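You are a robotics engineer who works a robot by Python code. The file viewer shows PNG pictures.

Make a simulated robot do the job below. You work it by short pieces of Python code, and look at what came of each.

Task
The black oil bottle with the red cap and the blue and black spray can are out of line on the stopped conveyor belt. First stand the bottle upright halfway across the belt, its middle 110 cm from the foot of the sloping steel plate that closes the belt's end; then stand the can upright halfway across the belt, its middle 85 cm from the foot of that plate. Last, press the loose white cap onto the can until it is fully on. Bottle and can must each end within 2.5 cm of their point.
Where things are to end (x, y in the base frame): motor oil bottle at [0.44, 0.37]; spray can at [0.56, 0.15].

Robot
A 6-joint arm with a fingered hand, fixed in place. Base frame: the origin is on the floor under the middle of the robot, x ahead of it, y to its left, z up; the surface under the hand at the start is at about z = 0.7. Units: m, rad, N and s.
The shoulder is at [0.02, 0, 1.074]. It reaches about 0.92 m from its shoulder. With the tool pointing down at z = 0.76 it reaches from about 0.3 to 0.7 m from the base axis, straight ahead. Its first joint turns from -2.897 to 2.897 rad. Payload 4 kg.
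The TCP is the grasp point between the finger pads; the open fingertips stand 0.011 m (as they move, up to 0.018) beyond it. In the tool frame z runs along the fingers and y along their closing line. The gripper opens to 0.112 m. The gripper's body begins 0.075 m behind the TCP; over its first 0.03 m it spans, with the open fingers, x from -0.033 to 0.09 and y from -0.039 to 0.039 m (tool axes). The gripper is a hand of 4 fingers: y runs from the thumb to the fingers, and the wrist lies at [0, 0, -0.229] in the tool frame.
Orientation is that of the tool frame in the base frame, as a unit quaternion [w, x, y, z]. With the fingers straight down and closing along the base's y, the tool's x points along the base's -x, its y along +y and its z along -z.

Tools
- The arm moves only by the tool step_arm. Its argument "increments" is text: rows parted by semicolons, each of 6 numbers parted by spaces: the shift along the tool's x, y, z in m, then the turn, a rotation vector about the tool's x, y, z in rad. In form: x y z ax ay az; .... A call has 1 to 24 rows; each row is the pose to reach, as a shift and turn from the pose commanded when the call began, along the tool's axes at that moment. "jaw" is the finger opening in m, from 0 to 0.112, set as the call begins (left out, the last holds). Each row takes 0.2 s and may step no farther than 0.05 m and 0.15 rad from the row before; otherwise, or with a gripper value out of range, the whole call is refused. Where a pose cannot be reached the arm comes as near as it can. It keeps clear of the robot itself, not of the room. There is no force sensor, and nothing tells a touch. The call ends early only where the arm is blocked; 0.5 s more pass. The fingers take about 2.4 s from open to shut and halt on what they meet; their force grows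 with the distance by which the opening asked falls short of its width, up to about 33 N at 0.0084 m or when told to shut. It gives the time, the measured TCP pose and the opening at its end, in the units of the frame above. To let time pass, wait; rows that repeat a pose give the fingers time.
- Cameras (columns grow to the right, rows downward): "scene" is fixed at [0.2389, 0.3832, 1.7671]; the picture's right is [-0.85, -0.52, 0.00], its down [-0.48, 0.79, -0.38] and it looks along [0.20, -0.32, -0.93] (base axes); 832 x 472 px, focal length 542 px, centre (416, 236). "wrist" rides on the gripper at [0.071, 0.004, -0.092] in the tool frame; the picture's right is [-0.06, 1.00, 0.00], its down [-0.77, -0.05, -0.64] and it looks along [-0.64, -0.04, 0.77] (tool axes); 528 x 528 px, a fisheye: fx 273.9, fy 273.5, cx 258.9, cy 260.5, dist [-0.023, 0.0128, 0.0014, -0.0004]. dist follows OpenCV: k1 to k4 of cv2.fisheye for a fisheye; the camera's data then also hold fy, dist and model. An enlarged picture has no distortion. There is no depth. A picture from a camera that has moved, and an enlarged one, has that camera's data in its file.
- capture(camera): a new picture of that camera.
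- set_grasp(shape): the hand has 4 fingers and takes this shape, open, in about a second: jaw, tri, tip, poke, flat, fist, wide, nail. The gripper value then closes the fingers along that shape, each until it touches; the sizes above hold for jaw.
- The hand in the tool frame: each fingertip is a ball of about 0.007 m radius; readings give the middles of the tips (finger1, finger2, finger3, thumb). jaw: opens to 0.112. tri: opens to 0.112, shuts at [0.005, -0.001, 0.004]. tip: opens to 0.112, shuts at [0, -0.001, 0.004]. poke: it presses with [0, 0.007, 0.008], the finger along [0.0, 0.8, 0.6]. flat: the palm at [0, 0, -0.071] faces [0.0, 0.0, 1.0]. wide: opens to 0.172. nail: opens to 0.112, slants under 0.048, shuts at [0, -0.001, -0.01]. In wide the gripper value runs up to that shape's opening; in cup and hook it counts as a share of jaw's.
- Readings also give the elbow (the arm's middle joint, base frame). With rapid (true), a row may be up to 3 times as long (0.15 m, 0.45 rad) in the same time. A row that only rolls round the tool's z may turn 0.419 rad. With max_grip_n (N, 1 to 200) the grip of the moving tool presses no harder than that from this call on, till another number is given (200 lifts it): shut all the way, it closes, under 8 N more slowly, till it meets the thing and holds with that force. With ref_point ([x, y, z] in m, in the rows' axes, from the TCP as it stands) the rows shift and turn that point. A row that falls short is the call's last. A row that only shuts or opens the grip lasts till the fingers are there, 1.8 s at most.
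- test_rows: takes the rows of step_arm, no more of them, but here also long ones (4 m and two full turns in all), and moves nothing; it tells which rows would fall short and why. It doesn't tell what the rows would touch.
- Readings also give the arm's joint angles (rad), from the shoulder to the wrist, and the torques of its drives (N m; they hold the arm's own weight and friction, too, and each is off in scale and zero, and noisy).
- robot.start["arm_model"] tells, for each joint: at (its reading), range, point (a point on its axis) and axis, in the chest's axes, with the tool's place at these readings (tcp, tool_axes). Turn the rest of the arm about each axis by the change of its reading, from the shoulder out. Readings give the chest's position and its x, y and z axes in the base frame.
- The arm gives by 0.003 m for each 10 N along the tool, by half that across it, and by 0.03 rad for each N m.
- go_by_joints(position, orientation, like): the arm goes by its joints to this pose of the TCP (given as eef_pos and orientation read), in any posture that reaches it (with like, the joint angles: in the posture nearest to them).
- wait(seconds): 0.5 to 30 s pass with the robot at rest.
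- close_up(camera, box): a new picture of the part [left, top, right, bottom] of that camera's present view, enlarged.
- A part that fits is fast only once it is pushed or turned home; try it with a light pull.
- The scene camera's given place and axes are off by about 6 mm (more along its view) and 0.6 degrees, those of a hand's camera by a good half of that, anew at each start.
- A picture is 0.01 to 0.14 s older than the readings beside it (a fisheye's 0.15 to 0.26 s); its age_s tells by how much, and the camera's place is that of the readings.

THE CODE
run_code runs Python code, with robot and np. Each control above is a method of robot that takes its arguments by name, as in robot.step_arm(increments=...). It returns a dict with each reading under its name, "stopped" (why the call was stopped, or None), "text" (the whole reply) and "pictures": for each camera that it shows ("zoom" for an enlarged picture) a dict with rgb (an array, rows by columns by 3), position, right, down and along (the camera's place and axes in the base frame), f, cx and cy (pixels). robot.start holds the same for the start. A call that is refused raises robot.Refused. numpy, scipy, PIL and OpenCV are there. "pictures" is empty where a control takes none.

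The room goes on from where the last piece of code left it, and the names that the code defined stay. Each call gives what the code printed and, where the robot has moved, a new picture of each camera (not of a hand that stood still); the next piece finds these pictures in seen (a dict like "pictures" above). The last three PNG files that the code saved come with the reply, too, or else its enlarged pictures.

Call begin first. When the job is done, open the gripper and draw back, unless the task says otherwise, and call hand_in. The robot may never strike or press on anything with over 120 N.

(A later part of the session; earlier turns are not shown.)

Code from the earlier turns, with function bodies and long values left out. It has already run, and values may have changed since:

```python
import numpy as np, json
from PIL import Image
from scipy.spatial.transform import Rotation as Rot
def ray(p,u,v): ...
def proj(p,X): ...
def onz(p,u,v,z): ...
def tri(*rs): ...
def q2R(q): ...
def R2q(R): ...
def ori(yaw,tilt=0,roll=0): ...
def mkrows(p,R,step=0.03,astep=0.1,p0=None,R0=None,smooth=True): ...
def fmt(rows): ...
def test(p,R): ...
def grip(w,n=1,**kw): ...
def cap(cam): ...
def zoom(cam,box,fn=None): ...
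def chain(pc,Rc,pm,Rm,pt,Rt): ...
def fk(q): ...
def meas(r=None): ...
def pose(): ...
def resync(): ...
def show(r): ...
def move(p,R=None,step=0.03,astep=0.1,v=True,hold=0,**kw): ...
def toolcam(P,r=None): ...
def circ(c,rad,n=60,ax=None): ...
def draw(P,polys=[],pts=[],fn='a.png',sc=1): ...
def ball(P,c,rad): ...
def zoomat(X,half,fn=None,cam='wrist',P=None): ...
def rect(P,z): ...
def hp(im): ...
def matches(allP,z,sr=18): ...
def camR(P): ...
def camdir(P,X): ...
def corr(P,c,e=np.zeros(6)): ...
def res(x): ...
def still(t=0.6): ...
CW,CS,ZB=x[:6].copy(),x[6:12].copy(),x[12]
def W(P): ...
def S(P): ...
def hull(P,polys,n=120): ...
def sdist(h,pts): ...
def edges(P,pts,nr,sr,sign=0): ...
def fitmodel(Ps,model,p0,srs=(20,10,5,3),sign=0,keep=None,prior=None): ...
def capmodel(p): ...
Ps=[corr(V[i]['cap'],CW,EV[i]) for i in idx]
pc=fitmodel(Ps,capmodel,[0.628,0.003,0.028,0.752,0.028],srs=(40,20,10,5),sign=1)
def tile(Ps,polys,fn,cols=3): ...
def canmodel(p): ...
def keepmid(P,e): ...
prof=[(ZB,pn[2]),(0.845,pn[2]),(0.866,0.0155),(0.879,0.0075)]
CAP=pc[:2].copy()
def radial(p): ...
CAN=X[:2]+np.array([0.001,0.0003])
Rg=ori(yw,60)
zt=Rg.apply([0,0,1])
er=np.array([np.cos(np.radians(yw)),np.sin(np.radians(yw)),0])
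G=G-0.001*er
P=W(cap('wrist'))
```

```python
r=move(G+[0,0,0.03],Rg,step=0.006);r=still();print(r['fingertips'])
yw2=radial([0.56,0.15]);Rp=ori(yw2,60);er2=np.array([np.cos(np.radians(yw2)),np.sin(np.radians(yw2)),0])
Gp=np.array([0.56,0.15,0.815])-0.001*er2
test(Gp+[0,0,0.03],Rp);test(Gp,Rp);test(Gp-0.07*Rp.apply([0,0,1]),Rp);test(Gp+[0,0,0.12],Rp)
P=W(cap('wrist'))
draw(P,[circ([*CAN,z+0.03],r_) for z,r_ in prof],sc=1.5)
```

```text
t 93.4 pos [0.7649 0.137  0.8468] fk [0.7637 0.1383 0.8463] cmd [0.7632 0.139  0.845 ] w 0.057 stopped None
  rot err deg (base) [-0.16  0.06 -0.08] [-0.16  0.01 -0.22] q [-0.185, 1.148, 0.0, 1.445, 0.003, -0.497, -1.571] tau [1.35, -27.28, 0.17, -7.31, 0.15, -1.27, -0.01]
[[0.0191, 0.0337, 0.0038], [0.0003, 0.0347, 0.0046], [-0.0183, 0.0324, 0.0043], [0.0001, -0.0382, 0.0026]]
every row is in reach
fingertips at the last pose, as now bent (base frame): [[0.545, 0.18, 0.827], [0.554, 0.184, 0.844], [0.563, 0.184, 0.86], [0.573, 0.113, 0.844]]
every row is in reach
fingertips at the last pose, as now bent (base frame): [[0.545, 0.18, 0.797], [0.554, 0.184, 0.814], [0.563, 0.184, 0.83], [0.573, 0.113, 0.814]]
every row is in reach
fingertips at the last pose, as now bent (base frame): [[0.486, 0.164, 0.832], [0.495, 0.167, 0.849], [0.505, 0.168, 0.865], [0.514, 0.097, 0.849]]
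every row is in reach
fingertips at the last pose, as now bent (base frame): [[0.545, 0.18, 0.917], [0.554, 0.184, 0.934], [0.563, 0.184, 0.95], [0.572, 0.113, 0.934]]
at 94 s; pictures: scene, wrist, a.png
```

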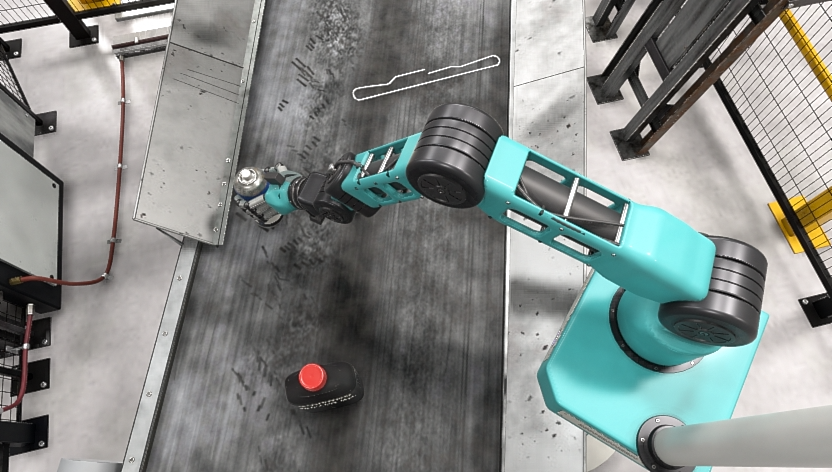

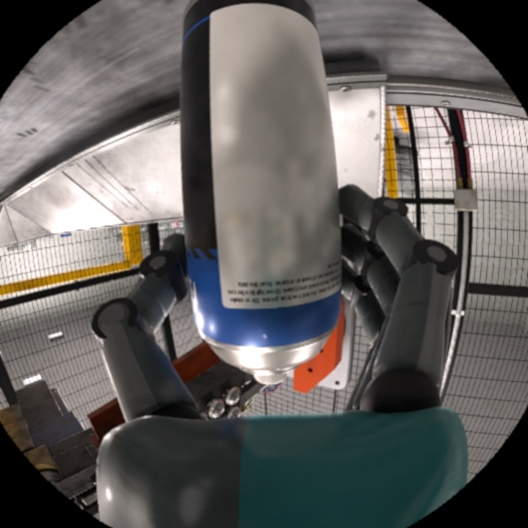

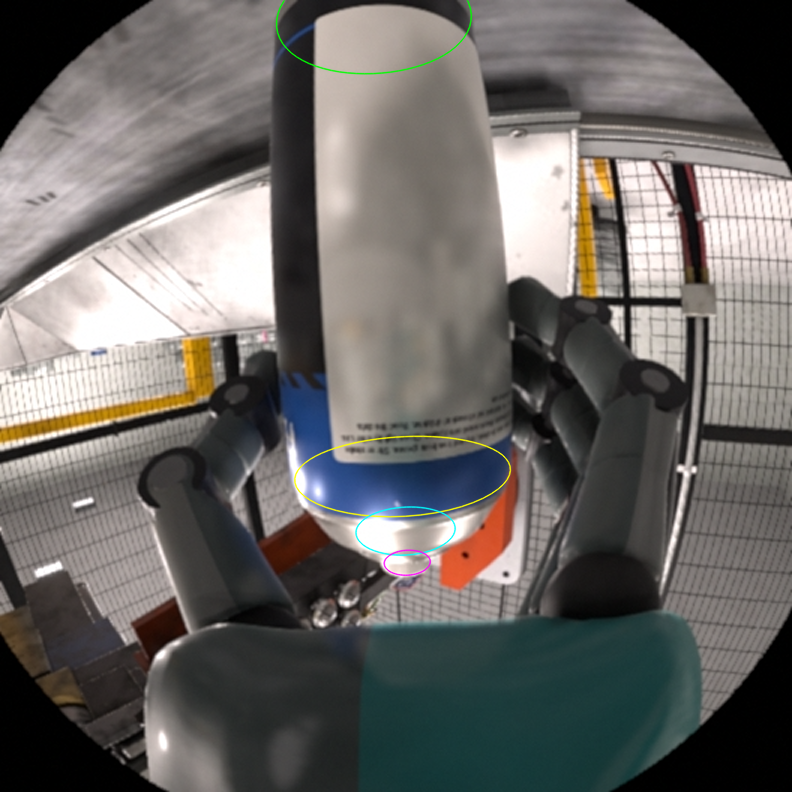

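```python
r=move(Gp+[0,0,0.03],Rp,step=0.015);r=still()
r=move(Gp+[0,0,0.006],Rp,step=0.006)
r=move(Gp+[0,0,0.001],Rp,step=0.002)
r=move(Gp+[0,0,-0.0015],Rp,step=0.002);r=still();show(r)
P=W(cap('wrist'))
draw(P,[circ([0.56,0.15,z],r_) for z,r_ in prof],sc=1.5)
```

```text
t 97.2 pos [0.5586 0.1505 0.8473] fk [0.5586 0.1506 0.8465] cmd [0.559  0.1497 0.845 ] w 0.0573 stopped None
  rot err deg (base) [ 0.09 -0.18  0.13] [ 0.05 -0.12  0.29] q [-0.271, 0.967, 0.0, 2.232, -0.005, -1.108, -1.576] tau [1.84, -21.41, 0.1, -2.68, 0.22, -1.43, -0.05]
t 99.2 pos [0.5589 0.1499 0.8218] fk [0.5605 0.1506 0.8215] cmd [0.559  0.1497 0.821 ] w 0.0573 stopped None
  rot err deg (base) [ 0.08 -0.24  0.13] [ 0.03 -0.22 -0.12] q [-0.269, 1.038, 0.0, 2.197, -0.009, -1.145, -1.581] tau [1.84, -22.21, 0.1, -2.24, -0.05, -1.24, -0.09]
t 100.2 pos [0.5603 0.1489 0.8162] fk [0.5594 0.1496 0.816 ] cmd [0.559  0.1497 0.816 ] w 0.0573 stopped None
  rot err deg (base) [ 0.03 -0.14  0.1 ] [ 0.03 -0.22 -0.12] q [-0.267, 1.052, 0.0, 2.194, -0.012, -1.154, -1.585] tau [1.33, -21.58, 0.08, -2.54, 0.14, -1.14, -0.03]
t 100.7 pos [0.5601 0.1504 0.8162] fk [0.5604 0.1499 0.8152] cmd [0.559  0.1497 0.8135] w 0.0573 stopped None
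  rot err deg (base) [ 0.07 -0.31  0.1 ] [ 0.03 -0.22 -0.12] q [-0.267, 1.056, 0.0, 2.19, -0.012, -1.157, -1.585] tau [1.84, -17.1, 0.08, -0.56, 0.07, 0.09, -0.09]
t 101.3 pos [0.56   0.1504 0.8162] fk [0.5601 0.1498 0.8148] cmd [0.559  0.1497 0.8135] w 0.0573 stopped None
  rot err deg (base) [ 0.04 -0.2   0.1 ] [ 0.03 -0.22 -0.12] q [-0.267, 1.056, 0.0, 2.19, -0.012, -1.155, -1.585] tau [1.69, -17.72, 0.09, -0.34, 0.09, 0.12, -0.06]
at 101 s; pictures: scene, wrist, a.png
```

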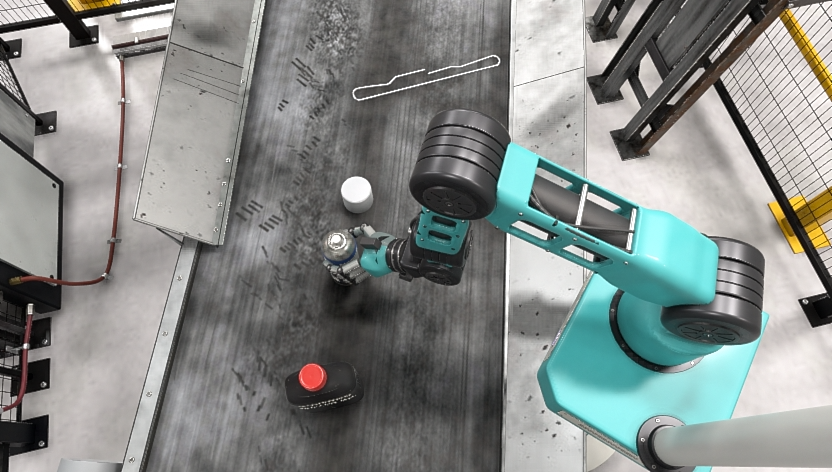

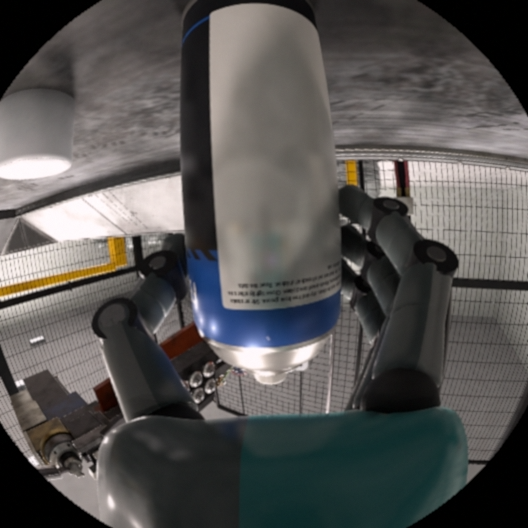

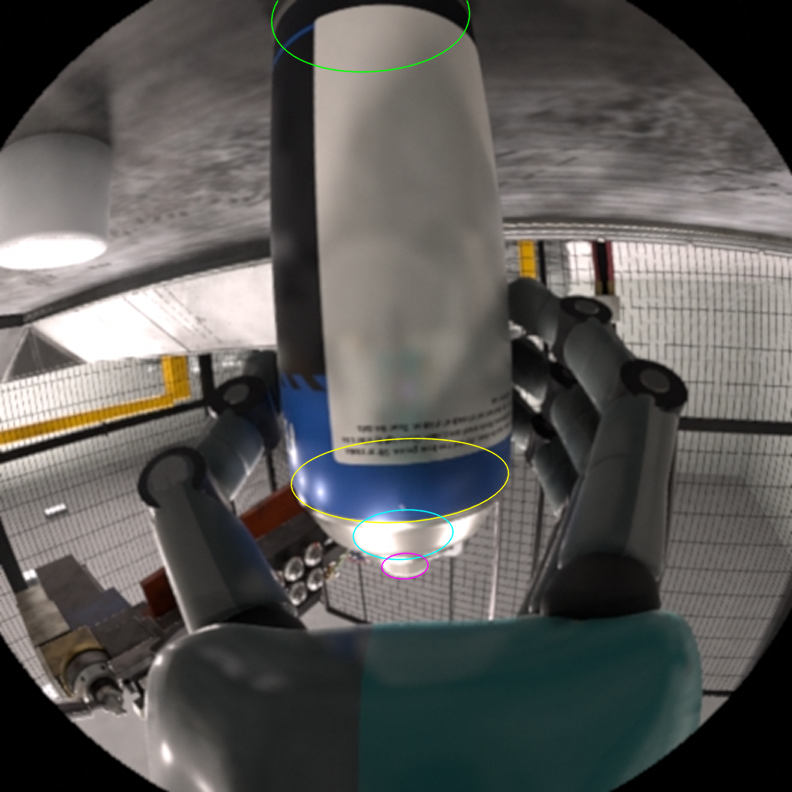

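```python
r=move(Gp+[0,0,-0.0005],Rp,step=0.002,v=False)
r=grip(0.112,n=8)
r=move(Gp-0.075*Rp.apply([0,0,1]),Rp,step=0.012);r=still()
C=[W(zoom('wrist',[130,0,400,330]))]
p2=np.r_[(Gp-0.075*Rp.apply([0,0,1]))[:2],0.96]
r=move(p2,Rp,step=0.025)
r=move(p2,ori(yw2,0),astep=0.1);r=still()
C.append(W(zoomat([0.56,0.15,0.82],70)))
tile(C,[circ([0.56,0.15,z],r_) for z,r_ in prof],'a.png',cols=2)
```

```text
t 104.8 pos [0.5603 0.1494 0.8148] fk [0.5598 0.1489 0.8148] cmd [0.559  0.1497 0.8145] w 0.1121 stopped None
  rot err deg (base) [ 0.01 -0.21  0.06] [-0.02 -0.22 -0.02] q [-0.265, 1.056, 0.0, 2.192, -0.014, -1.157, -1.588] tau [1.58, -19.75, 0.1, -1.61, 0.08, -0.6, -0.05]
  tips [[0.0192, 0.0618, 0.0053], [-0.0005, 0.0623, 0.0056], [-0.0189, 0.0628, 0.0043], [0.0002, -0.0637, 0.0032]]
t 106.9 pos [0.4964 0.13   0.8537] fk [0.4973 0.1305 0.8527] cmd [0.4965 0.1323 0.8525] w 0.1121 stopped None
  rot err deg (base) [-0.05 -0.24 -0.11] [-0.02 -0.22 -0.02] q [-0.253, 0.956, 0.0, 2.449, -0.051, -1.314, -1.63] tau [1.82, -18.18, 0.2, -0.38, -0.05, -0.58, -0.08]
t 108.9 pos [0.4971 0.131  0.9604] fk [0.4965 0.1313 0.9597] cmd [0.4965 0.1323 0.96  ] w 0.1121 stopped None
  rot err deg (base) [-0.03 -0.16  0.12] [-0.   -0.06  0.13] q [-0.262, 0.597, 0.0, 2.513, -0.017, -1.018, -1.592] tau [1.58, -14.83, 0.15, -2.82, 0.16, -0.58, -0.01]
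t 111.4 pos [0.4958 0.13   0.9603] fk [0.4972 0.1305 0.9601] cmd [0.4965 0.1323 0.96  ] w 0.1121 stopped None
  rot err deg (base) [ 0.08 -0.26 -0.1 ] [ 0.03 -0.23 -0.12] q [-0.267, 0.604, 0.0, 1.737, 0.0, 0.796, -1.573] tau [1.82, -18.07, 0.1, -5.79, 0.0, 0.1, -0.02]
at 112 s; pictures: scene, wrist, a.png
```

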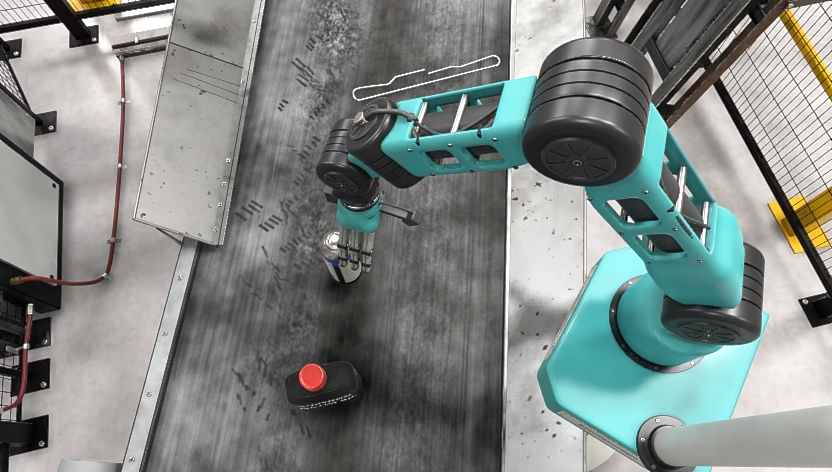

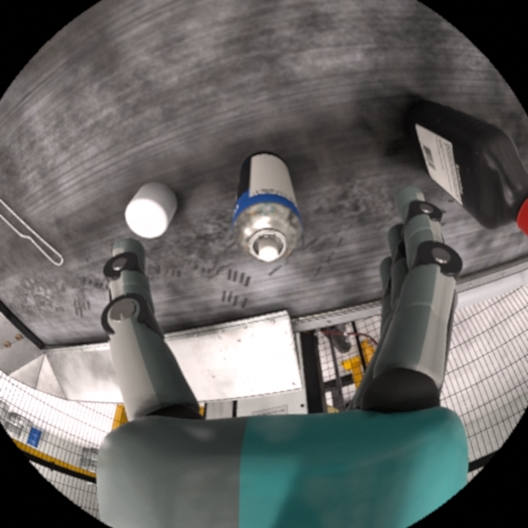

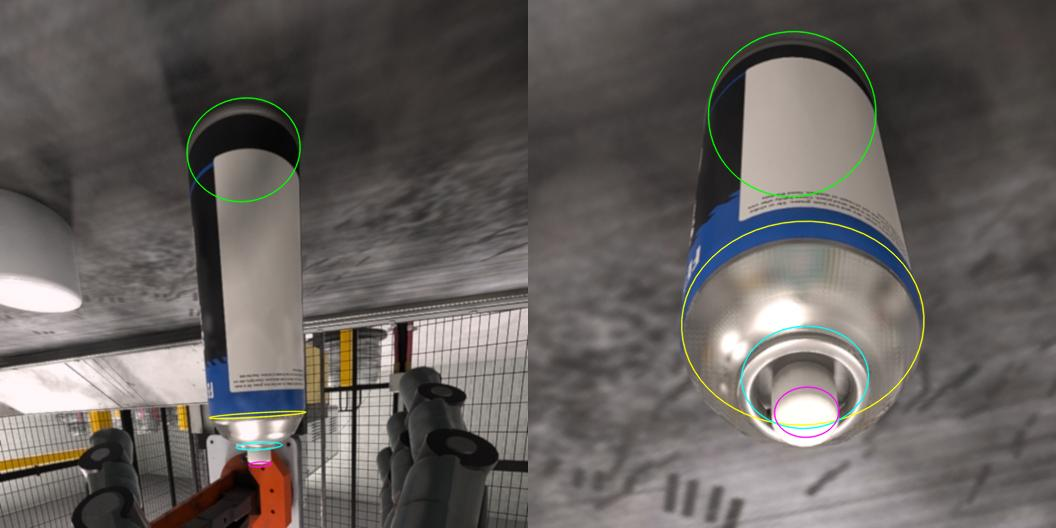

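```python
C=[C[1]]
for p,R in [([0.56,0.09,0.94],ori(70)),([0.56,0.15,0.94],ori(15)),([0.56,0.19,0.96],ori(-70)),([0.60,0.16,0.95],ori(-150))]:
    r=move(p,R,v=False,astep=0.14);r=still(0.8);show(r)
    C.append(W(zoomat([0.561,0.15,0.85],65)))
tile(C,[circ([0.562,0.15,z],r_) for z,r_ in prof],'a.png',cols=3)
r=move([0.60,0.10,0.96],ori(-60),astep=0.14,v=False)
r=move([*CAP,0.96],ori(0),astep=0.14)
r=move([*CAP,0.82],ori(0));r=still()
P=W(zoomat([*CAP,0.74],80));draw(P,capmodel(pc)[:2],fn='b.png')
```

```text
t 114.5 pos [0.5607 0.0875 0.9405] fk [0.5607 0.0871 0.9402] cmd [0.56 0.09 0.94] w 0.1121 stopped None
  rot err deg (base) [ 0.11 -0.2   0.  ] [ 0.07 -0.09  0.05] q [-0.159, 0.747, 0.0, 1.518, -0.002, 0.873, -2.632] tau [1.68, -20.84, 0.09, -6.06, 0.11, 0.08, -0.05]
t 117.1 pos [0.5599 0.1483 0.9396] fk [0.5596 0.1483 0.939 ] cmd [0.56 0.15 0.94] w 0.1121 stopped None
  rot err deg (base) [-0.24 -0.05 -0.01] [-0.11 -0.01 -0.05] q [-0.271, 0.778, 0.0, 1.456, 0.007, 0.908, -1.567] tau [1.65, -21.42, 0.12, -6.17, 0.1, 0.08, -0.09]
t 120.6 pos [0.5605 0.1876 0.9603] fk [0.5602 0.1882 0.9606] cmd [0.56 0.19 0.96] w 0.1121 stopped None
  rot err deg (base) [-0.09 -0.2   0.05] [-0.23 -0.12  0.04] q [-0.337, 0.778, 0.0, 1.375, 0.005, 0.986, -0.017] tau [1.66, -21.61, 0.18, -6.44, 0.08, 0.03, -0.08]
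t 123.7 pos [0.6009 0.1575 0.9524] fk [0.6007 0.1572 0.9519] cmd [0.6  0.16 0.95] w 0.1121 stopped None
  rot err deg (base) [ 0.   -0.22  0.09] [-0.08 -0.14  0.13] q [-0.265, 0.866, 0.0, 1.22, 0.002, 1.052, 1.309] tau [1.56, -22.97, 0.13, -6.62, 0.09, 0.02, -0.08]
t 128.6 pos [0.6343 0.0006 0.9612] fk [0.634  0.0018 0.9602] cmd [0.6361 0.0016 0.96  ] w 0.1121 stopped None
  rot err deg (base) [-0.17 -0.15  0.11] [-0.23 -0.23  0.11] q [-0.005, 0.894, 0.0, 1.131, 0.007, 1.114, -1.574] tau [1.63, -23.71, 0.11, -6.46, 0.15, 0.06, -0.02]
t 130.1 pos [0.6357 0.0014 0.8199] fk [0.6353 0.0001 0.8186] cmd [0.6361 0.0016 0.82  ] w 0.1121 stopped None
  rot err deg (base) [-0.18 -0.15 -0.09] [-0.23 -0.11 -0.11] q [-0.002, 1.098, 0.0, 1.189, 0.005, 0.852, -1.571] tau [1.56, -24.5, 0.05, -5.76, 0.1, -0.01, -0.02]
at 131 s; pictures: scene, wrist, a.png, b.png
```

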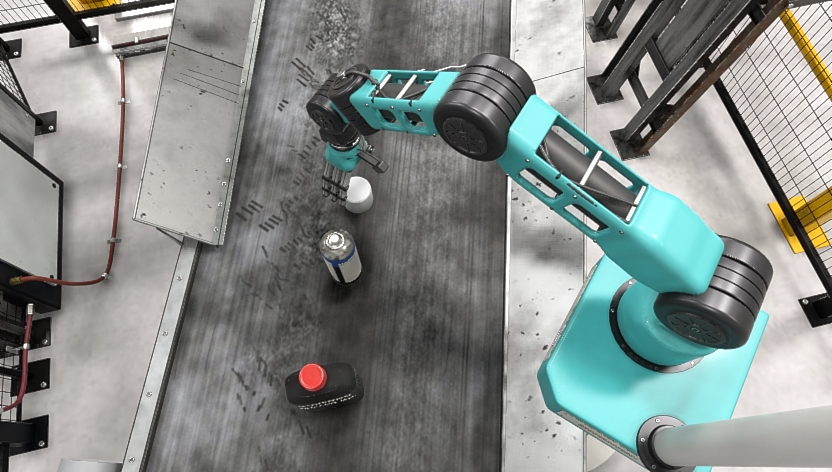

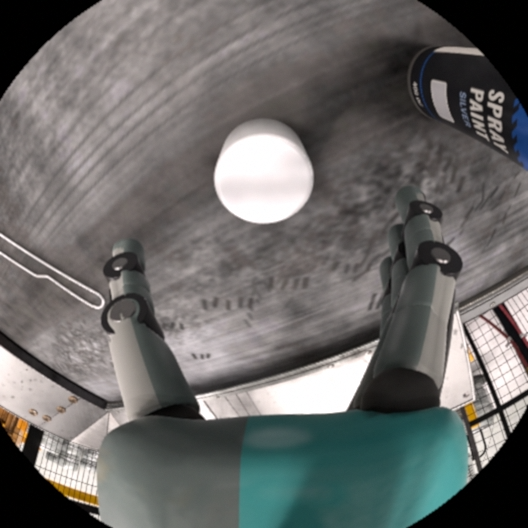

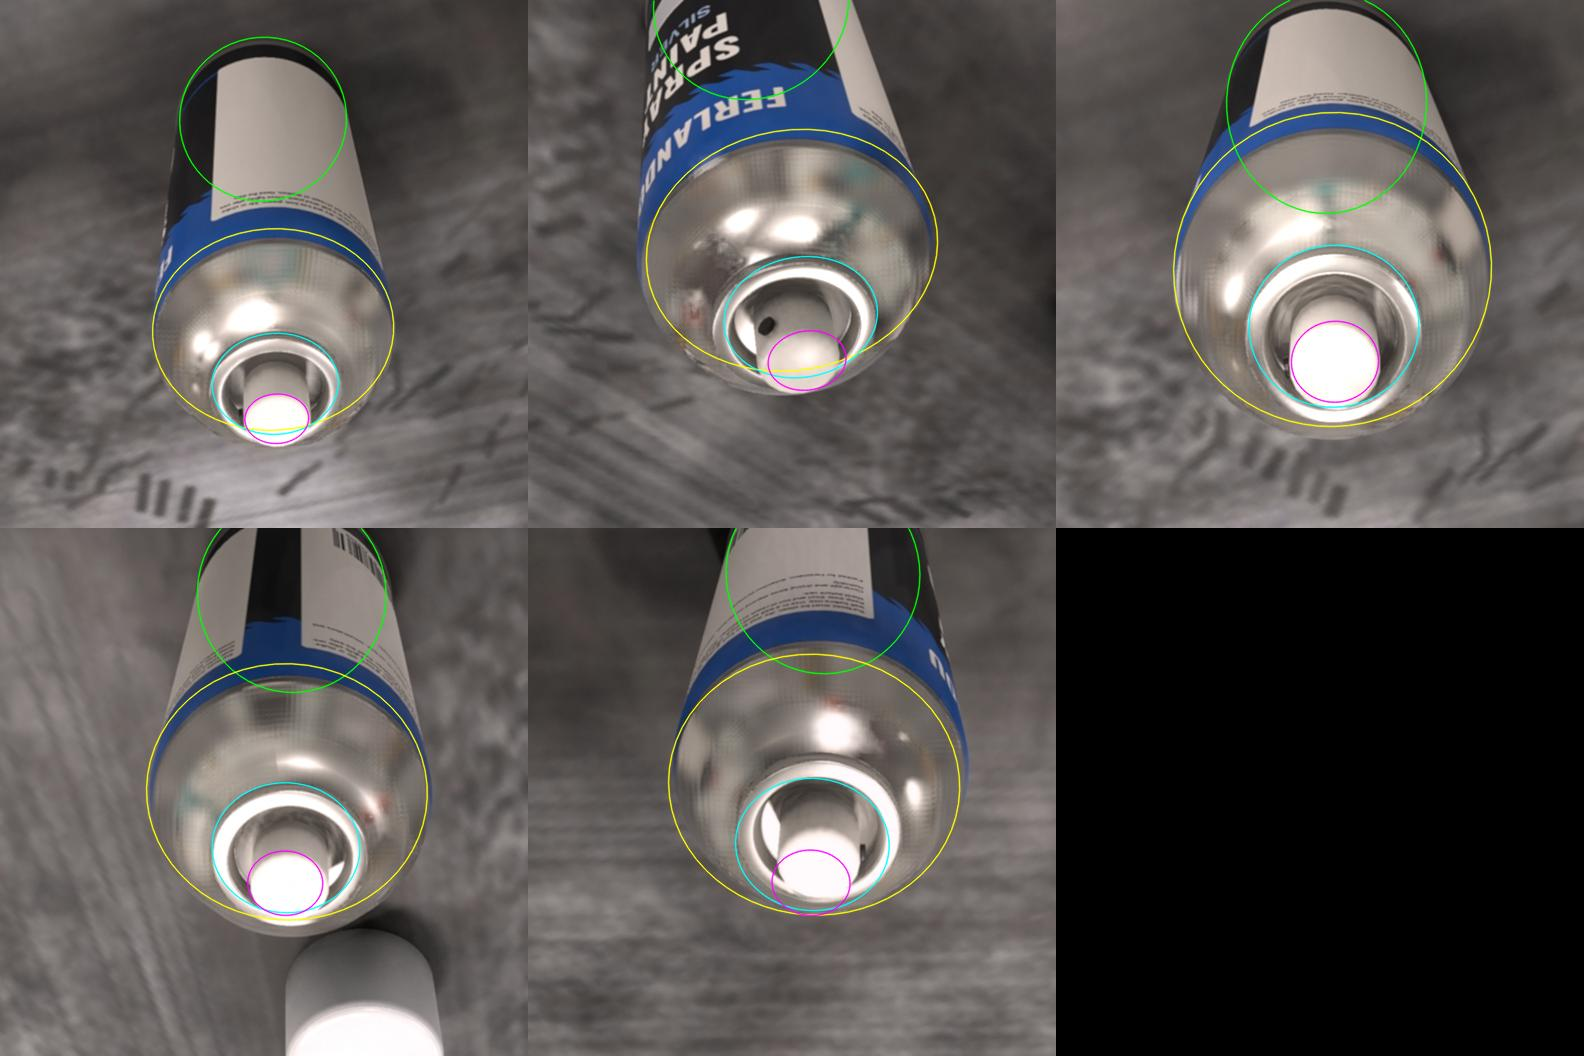

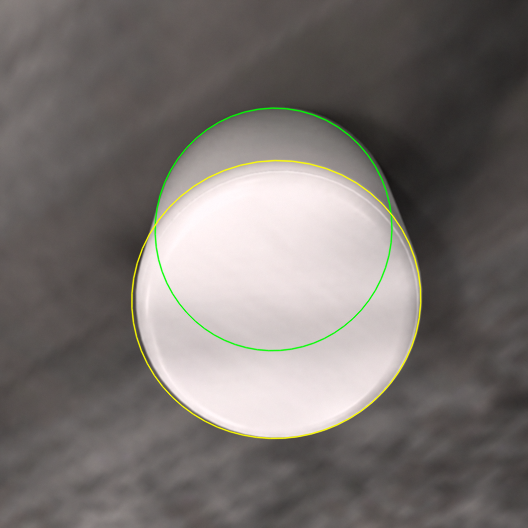

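```python
X,e=tri(*[ray(P_,*uv) for P_,uv in zip(C,[(277,421),(270,362),(279,364),(290,357),(292,343)])]);print(X,np.array(e))
CAN=X[:2].copy()
Zs=S(zoom('scene',[300,170,400,290],'b.png'))
r=move([CAP[0],CAP[1]+0.0012,0.78],ori(0),step=0.015,jaw=0.095,v=False)
r=move([CAP[0],CAP[1]+0.0012,0.734],ori(0),step=0.01);r=still();show(r)
P=W(zoom('wrist',[120,110,410,400]));
draw(P,capmodel(pc)[:2]+[ball(P,np.array(r['eef_pos'])+q2R(r['orientation']).apply(c),0.007) for c in r['fingertips']],fn='a.png',sc=1.5)
```

```text
[0.5636 0.1499 0.8779] [0.0006 0.0005 0.0008 0.0006 0.0012]
t 133.2 pos [0.6371 0.0008 0.7351] fk [0.6361 0.0006 0.7353] cmd [0.6361 0.0028 0.734 ] w 0.0932 stopped None
  rot err deg (base) [-0.2  -0.33 -0.13] [-0.23 -0.23 -0.11] q [-0.003, 1.257, 0.0, 1.129, 0.005, 0.75, -1.569] tau [1.96, -25.42, 0.1, -5.98, 0.11, 0.15, -0.1]
t 133.8 pos [0.6371 0.0009 0.7356] fk [0.6361 0.0006 0.7353] cmd [0.6361 0.0028 0.734 ] w 0.0932 stopped None
  rot err deg (base) [-0.2  -0.33 -0.13] [-0.23 -0.23 -0.11] q [-0.003, 1.257, 0.0, 1.129, 0.005, 0.75, -1.569] tau [1.61, -25.6, 0.11, -5.61, 0.1, 0.08, -0.07]
at 134 s; pictures: scene, wrist, b.png, a.png
```

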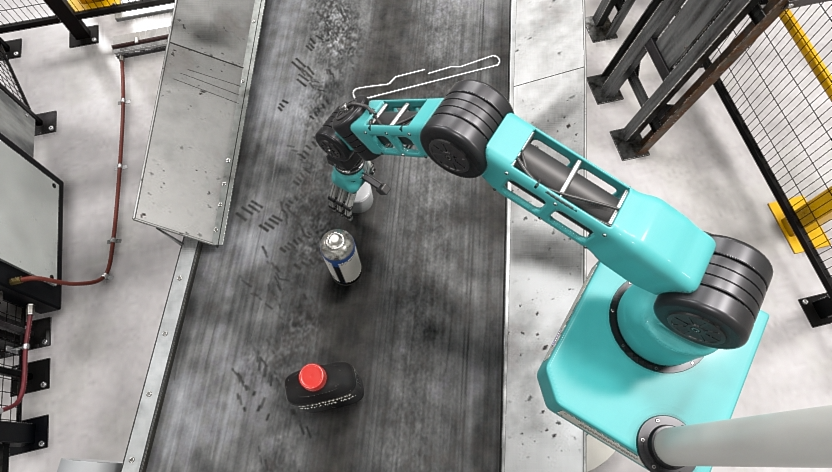

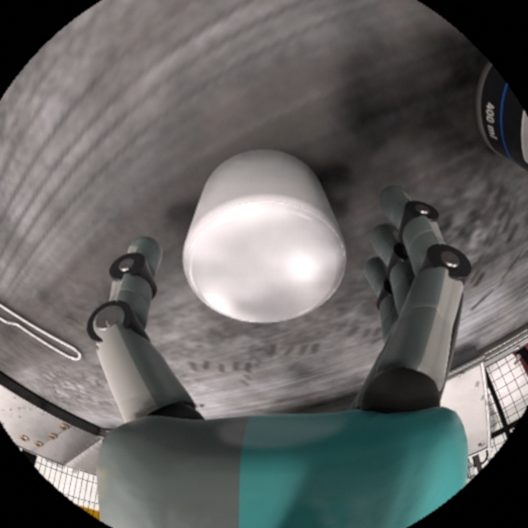

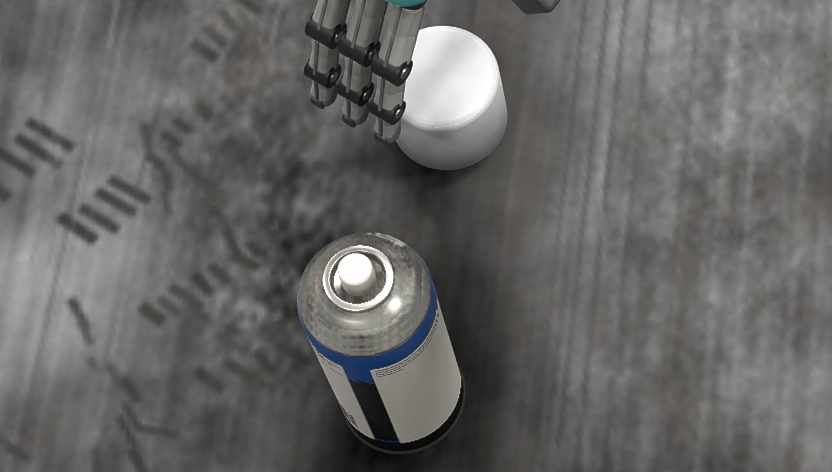

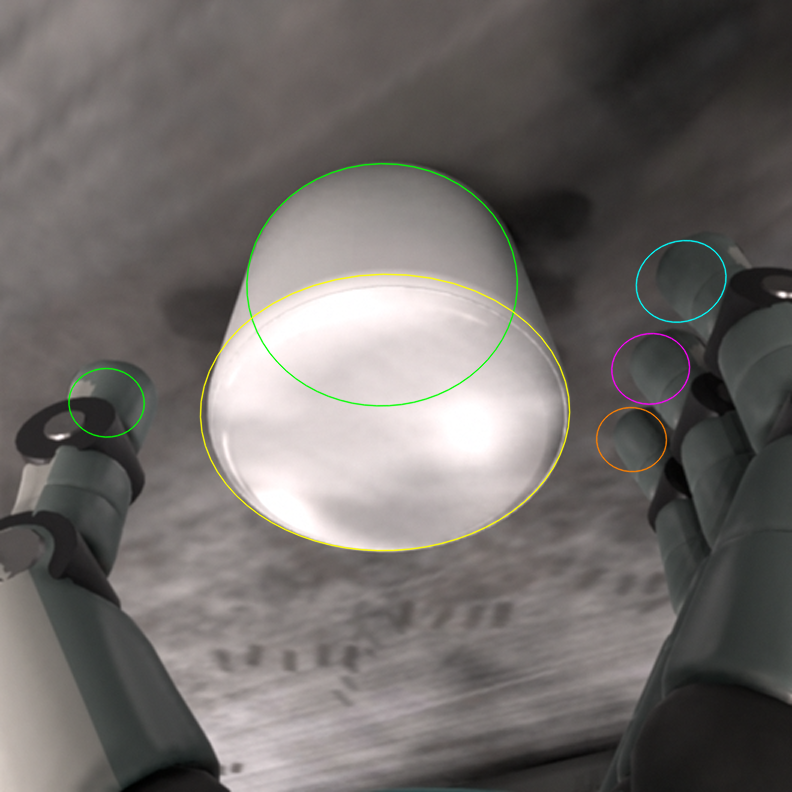

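```python
P0=P
r=grip(0.0,n=1,max_grip_n=22);r=grip(0.0,n=4)
P=W(zoom('wrist',[120,110,410,400]));
draw(P,capmodel(pc)[:2],fn='a.png',sc=1.5)
r=move([CAP[0],CAP[1]+0.0012,0.77],ori(0),step=0.008);r=still();print(r['fingertips'])
P1=W(zoom('wrist',[120,110,410,400],'b.png'))
```

```text
t 135.9 pos [0.6369 0.0011 0.7365] fk [0.6361 0.0006 0.7353] cmd [0.6361 0.0028 0.734 ] w 0.0575 stopped None
  rot err deg (base) [-0.2  -0.33 -0.13] [-0.23 -0.23 -0.11] q [-0.003, 1.257, 0.0, 1.129, 0.005, 0.75, -1.569] tau [1.66, -25.14, 0.09, -5.53, 0.14, 0.07, -0.06]
  tips [[0.0195, 0.029, 0.0038], [0.0, 0.0358, 0.0045], [-0.0192, 0.0307, 0.0038], [-0.0003, -0.043, 0.0029]]
t 136.8 pos [0.6369 0.0011 0.7364] fk [0.6361 0.0011 0.7353] cmd [0.6361 0.0028 0.734 ] w 0.0547 stopped None
  rot err deg (base) [-0.12 -0.33 -0.05] [-0.23 -0.23 -0.11] q [-0.003, 1.257, 0.0, 1.129, 0.003, 0.75, -1.569] tau [1.72, -25.31, 0.13, -5.6, 0.07, 0.08, -0.06]
  tips [[0.0195, 0.029, 0.0038], [-0.0008, 0.0346, 0.004], [-0.0192, 0.0307, 0.0038], [0.0, -0.0387, 0.0025]]
t 138.2 pos [0.6379 0.0001 0.7722] fk [0.6378 0.     0.7717] cmd [0.6361 0.0028 0.77  ] w 0.0547 stopped None
  rot err deg (base) [-0.19 -0.27 -0.08] [-0.23 -0.11 -0.11] q [-0.002, 1.189, 0.0, 1.152, 0.005, 0.796, -1.571] tau [1.48, -24.97, 0.09, -6.12, 0.11, 0.15, -0.05]
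[[0.0195, 0.029, 0.0038], [-0.0008, 0.0346, 0.004], [-0.0192, 0.0307, 0.0038], [0.0, -0.0387, 0.0025]]
at 139 s; pictures: scene, wrist, a.png, b.png
```

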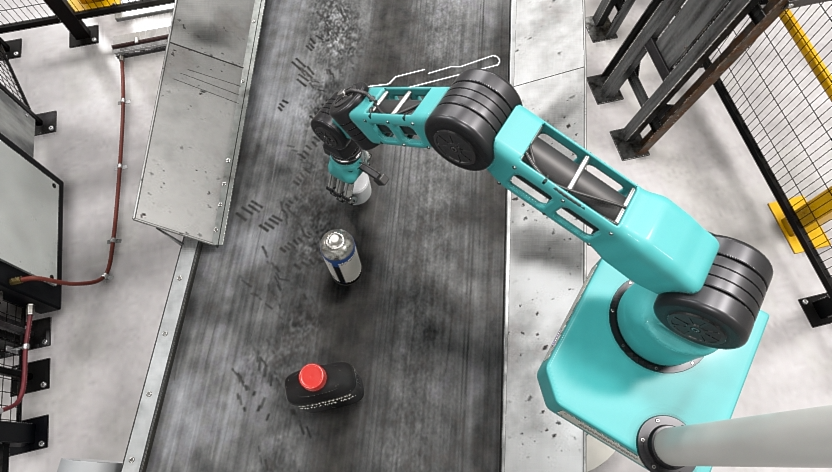

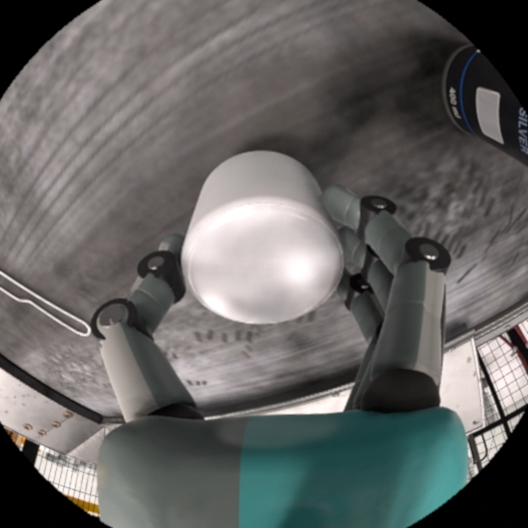

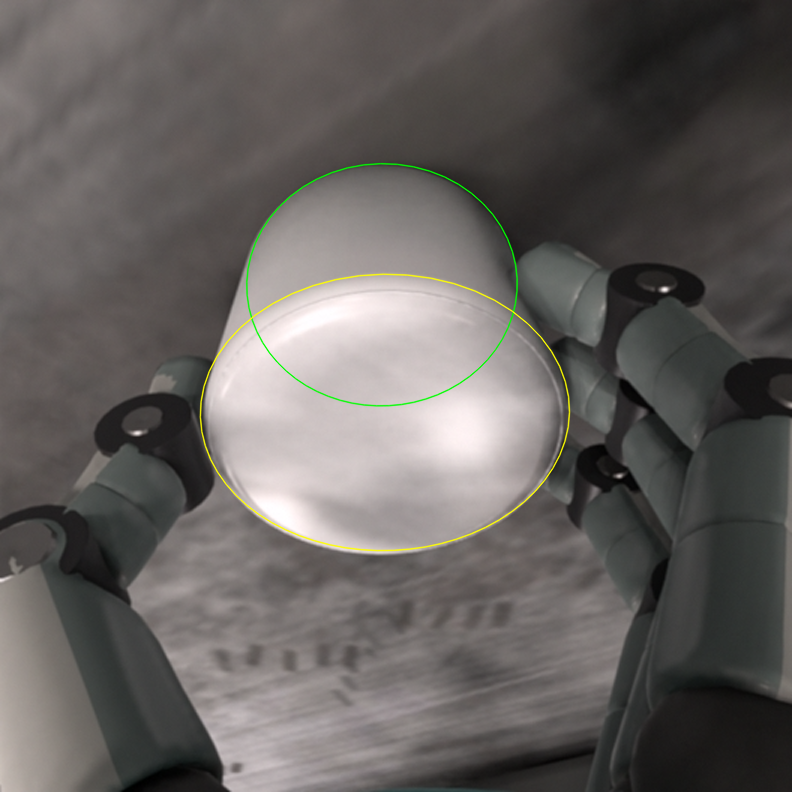

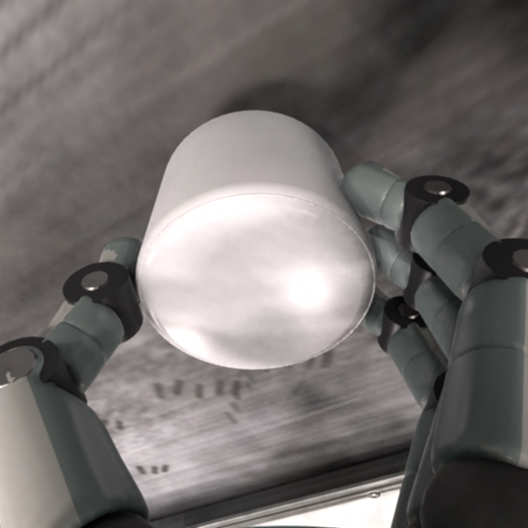

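```python
r=move([CAP[0],CAP[1],0.95],ori(0),step=0.025,v=False)
r=move([*CAN,0.95],ori(0),step=0.02,v=False);r=still(0.8);show(r)
P2=W(zoom('wrist',[130,70,400,340],'a.png'))
SC2=cap('scene')
Z2s=S(zoomat([*CAN,0.87],45,'b.png',cam='scene',P=SC2))
```

```text
t 143.9 pos [0.5639 0.1471 0.951 ] fk [0.5634 0.1471 0.9507] cmd [0.5636 0.1499 0.95  ] w 0.0552 stopped None
  rot err deg (base) [-0.17 -0.26 -0.02] [-0.23 -0.23 -0.11] q [-0.267, 0.768, 0.0, 1.433, 0.007, 0.937, -1.309] tau [1.59, -21.03, 0.13, -6.29, 0.11, 0.07, -0.06]
at 144 s; pictures: scene, wrist, a.png, b.png
```

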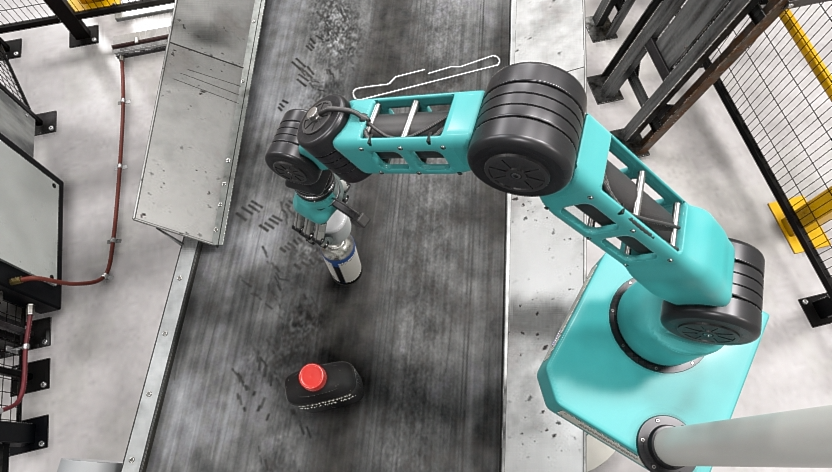

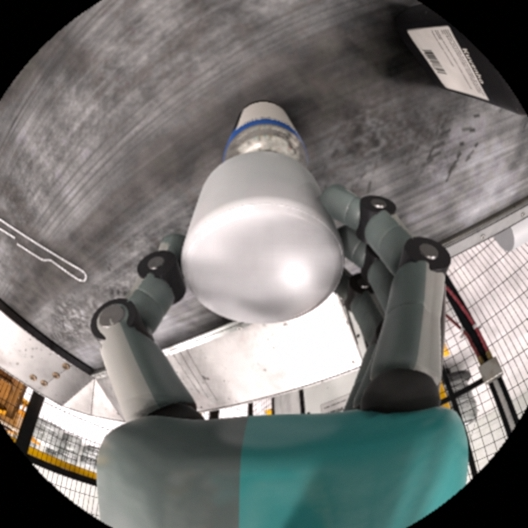

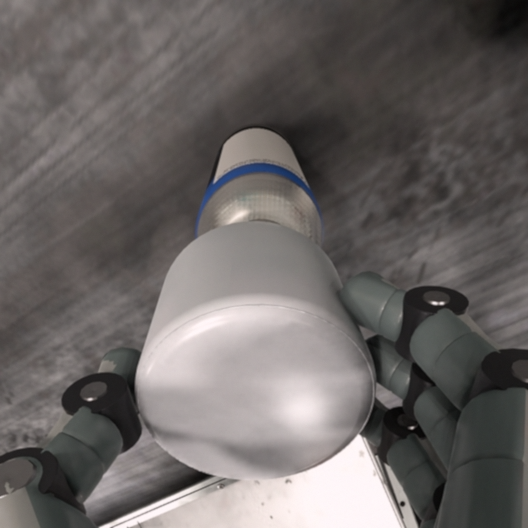

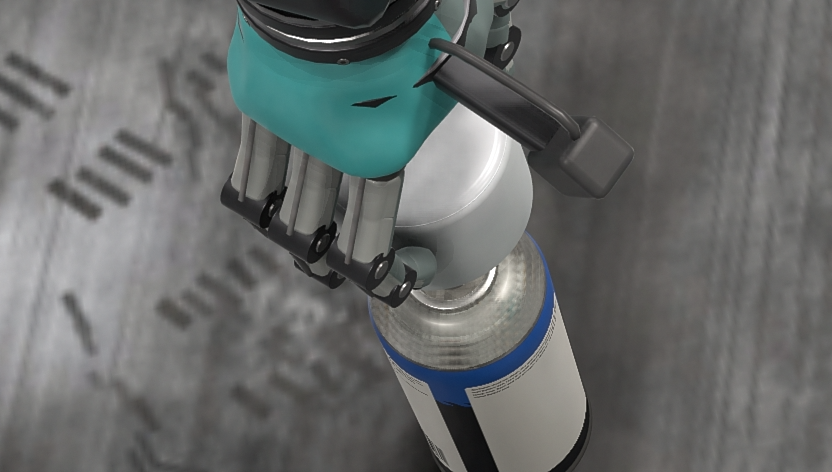

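```python
def capshape(sh):
    r_,h,rt,f=sh
    L=[circ([0,0,0],r_,90)]
    for a in np.radians([0,22,45,68,90]): L.append(circ([0,0,h-f+f*np.sin(a)],rt-f+f*np.cos(a),90))
    return L
def placed(L,c,tl): 
    R=Rot.from_rotvec([tl[0],tl[1],0]);return [R.apply(X)+np.array(c) for X in L]
q=fitmodel(Ps,lambda p:placed(capshape([p[2],p[3],p[4],p[5]]),[p[0],p[1],ZB],[0,0]),[*CAP,0.0321,0.052,0.032,0.004],srs=(6,4),sign=1)
SH=q[2:]
q0=fitmodel([P0],lambda p:placed(capshape(SH),p[:3],[0,0]),[*CAP,ZB],srs=(8,4),sign=1)
q0=fitmodel([P0],lambda p:placed(capshape(SH),p[:3],p[3:]),[*q0,0,0],srs=(8,4),sign=1)
q1=fitmodel([P1],lambda p:placed(capshape(SH),p[:3],p[3:]),[0.638,0,ZB+0.036,0,0],srs=(12,6,3),sign=1)
q1b=fitmodel([P1],lambda p:placed(capshape(SH),p[:3],[0,0]),[0.638,0,ZB+0.036],srs=(12,6,3),sign=1)
draw(P1,placed(capshape(SH),q1[:3],q1[3:])[:4],fn='a.png',sc=1.5)
# cap in camera frame
Rc1=camR(P1);capC=Rc1.T@(q1[:3]-P1['position']);capA=Rc1.T@Rot.from_rotvec([q1[3],q1[4],0]).apply([0,0,1])
def capnow(P):
    c=P['position']+camR(P)@capC;a=camR(P)@capA;return c,np.array([-a[1],a[0]])
c,tl=capnow(P2);print('cap now',c,np.degrees(tl),'can',CAN)
L=placed(capshape(SH),c,tl)
draw(P2,[L[0],L[1],circ([*CAN,0.8475],0.0316),circ([*CAN,ZB],0.0316)],fn='b.png',sc=1.5)
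draw(Z2s,[L[0],L[1],circ([*CAN,0.8475],0.0316),circ([*CAN,ZB],0.0316)],fn='c.png',sc=1.5)
```

```text
fit [0.6361 0.0016 0.0321 0.0509 0.032  0.0025] med px 1.0954439340533006 1019
fit [0.6361 0.0022 0.7001] med px 0.499955347986464 116
fit [0.636  0.0022 0.7001 0.0039 0.0101] med px 0.43989774610259946 119
fit [ 0.6375 -0.0007  0.7372  0.0031  0.0393] med px 0.390666769457213 111
fit [ 0.6379 -0.0006  0.7371] med px 0.3898266391298726 106
cap now [0.564  0.1461 0.9165] [0.1566 2.156 ] can [0.5636 0.1499]
at 144 s; pictures: a.png, b.png, c.png
```

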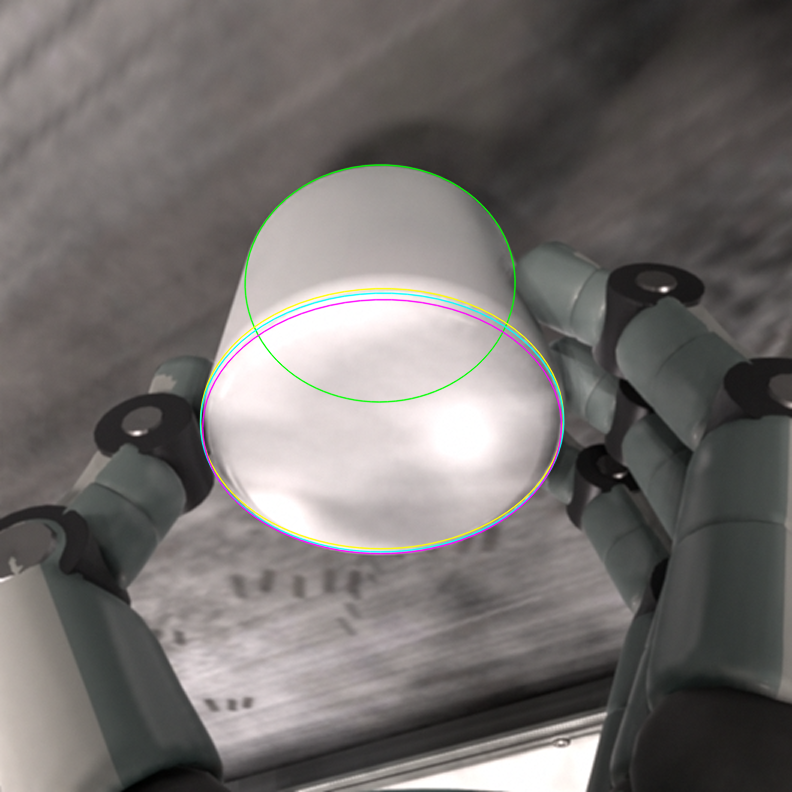

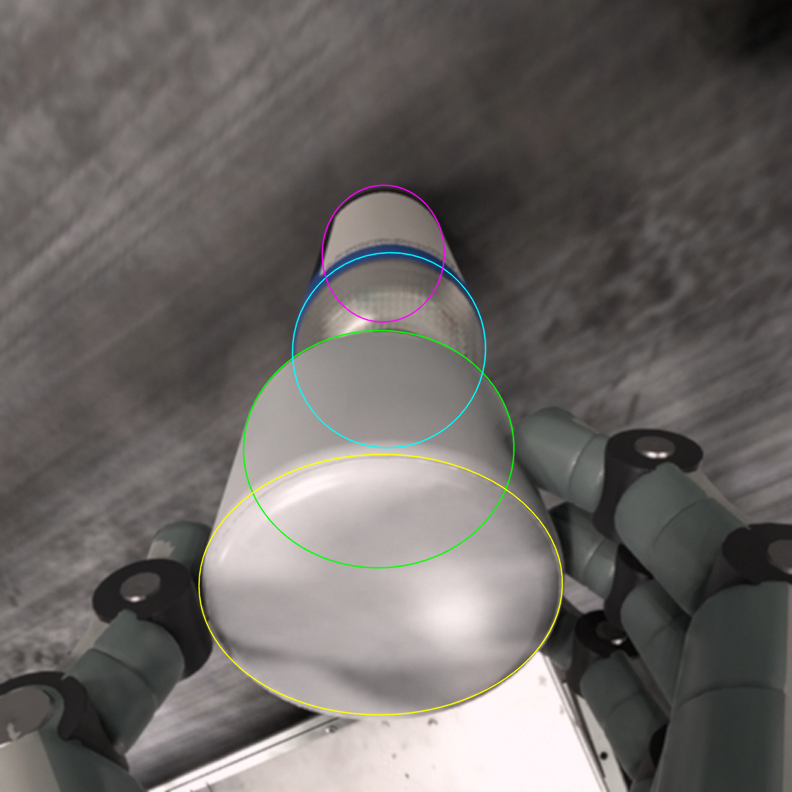

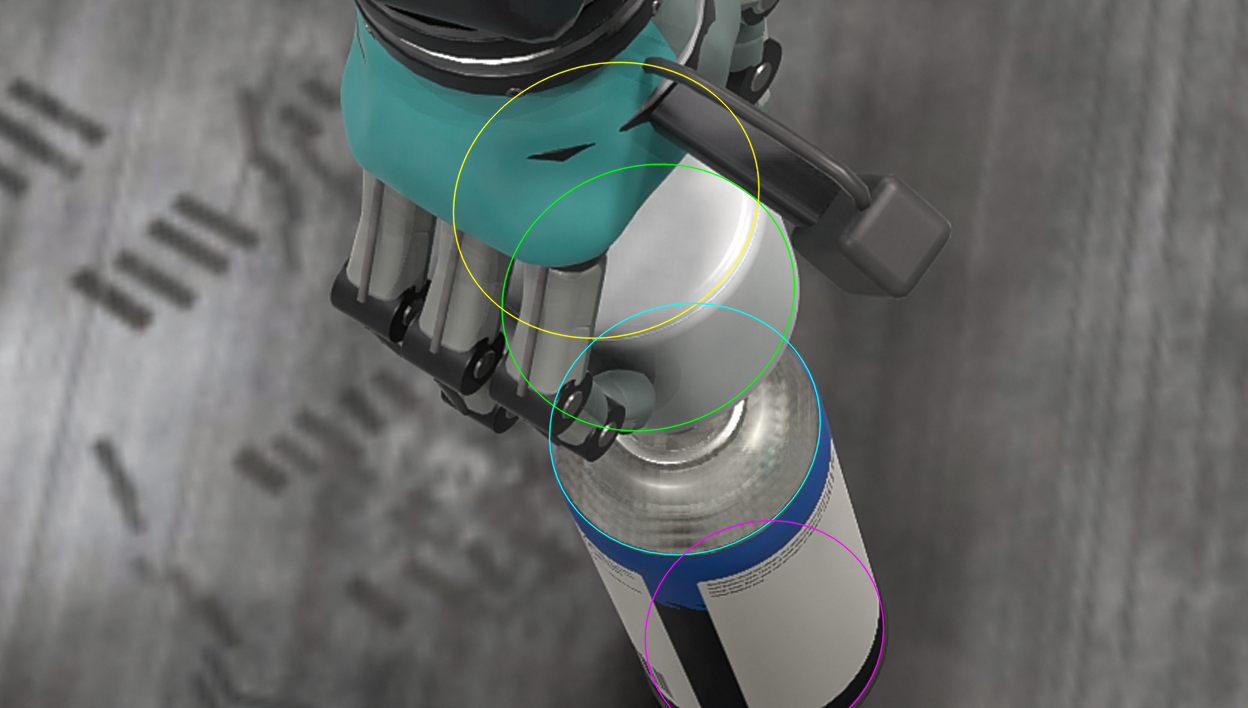

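```python
capC=Rc1.T@(q1b[:3]-P1['position']);capA=Rc1.T@np.array([0,0,1.])
def look(save=True):
    r=still(0.6);show(r)
    P=W(zoom('wrist',[150,70,380,300]));c,tl=capnow(P);print('cap',c,'tilt',np.degrees(tl),'off can',c[:2]-CAN,'tips',r['fingertips'])
    L=placed(capshape(SH),c,tl)
    if save:
        Z=S(zoomat([*CAN,0.85],40,cam='scene',P=SC2))
        draw(P,[L[0],L[1],circ([*CAN,0.8475],0.0316),circ([*CAN,ZB],0.0316)],fn='a.png',sc=1.5)
        Image.fromarray(P['rgb']).resize((792,792),Image.BICUBIC).save('c.png')
        draw(Z,[L[0],L[1],circ([*CAN,0.8475],0.0316)],fn='b.png',sc=1.5)
    return c,P
T0=np.array([CAN[0]-0.0008,CAN[1]+0.0038,0.95])
r=move(T0+[0,0,-0.02],step=0.01,v=False)
c,_=look(False)
T0[:2]-= (c[:2]-CAN)*0.8
r=move([T0[0],T0[1],0.90],step=0.006,v=False)
c,P3=look()
```

```text
t 145.3 pos [0.5636 0.1513 0.9318] fk [0.5627 0.1521 0.9307] cmd [0.5628 0.1537 0.93  ] w 0.0552 stopped None
  rot err deg (base) [-0.21 -0.16 -0.07] [-0.23 -0.23 -0.11] q [-0.276, 0.798, 0.0, 1.445, 0.007, 0.897, -1.299] tau [1.73, -21.73, 0.07, -6.16, 0.1, 0.06, -0.06]
cap [0.5652 0.1519 0.8968] tilt [-0.0231 -0.1741] off can [0.0016 0.002 ] tips [[0.0195, 0.029, 0.0038], [-0.0008, 0.0346, 0.004], [-0.0192, 0.0307, 0.0038], [0.0, -0.0387, 0.0025]]
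t 147.5 pos [0.562  0.1506 0.9012] fk [0.563  0.1498 0.9006] cmd [0.5614 0.1521 0.9   ] w 0.0552 stopped None
  rot err deg (base) [-0.2  -0.27 -0.11] [-0.23 -0.23 -0.11] q [-0.272, 0.841, 0.0, 1.468, 0.007, 0.829, -1.302] tau [1.71, -22.17, 0.1, -5.97, 0.1, 0.07, -0.06]
cap [0.5634 0.1493 0.8651] tilt [-0.0825 -0.127 ] off can [-0.0002 -0.0006] tips [[0.0195, 0.029, 0.0038], [-0.0008, 0.0346, 0.004], [-0.0192, 0.0307, 0.0038], [0.0, -0.0387, 0.0025]]
at 148 s; pictures: scene, wrist, a.png, c.png, b.png
```

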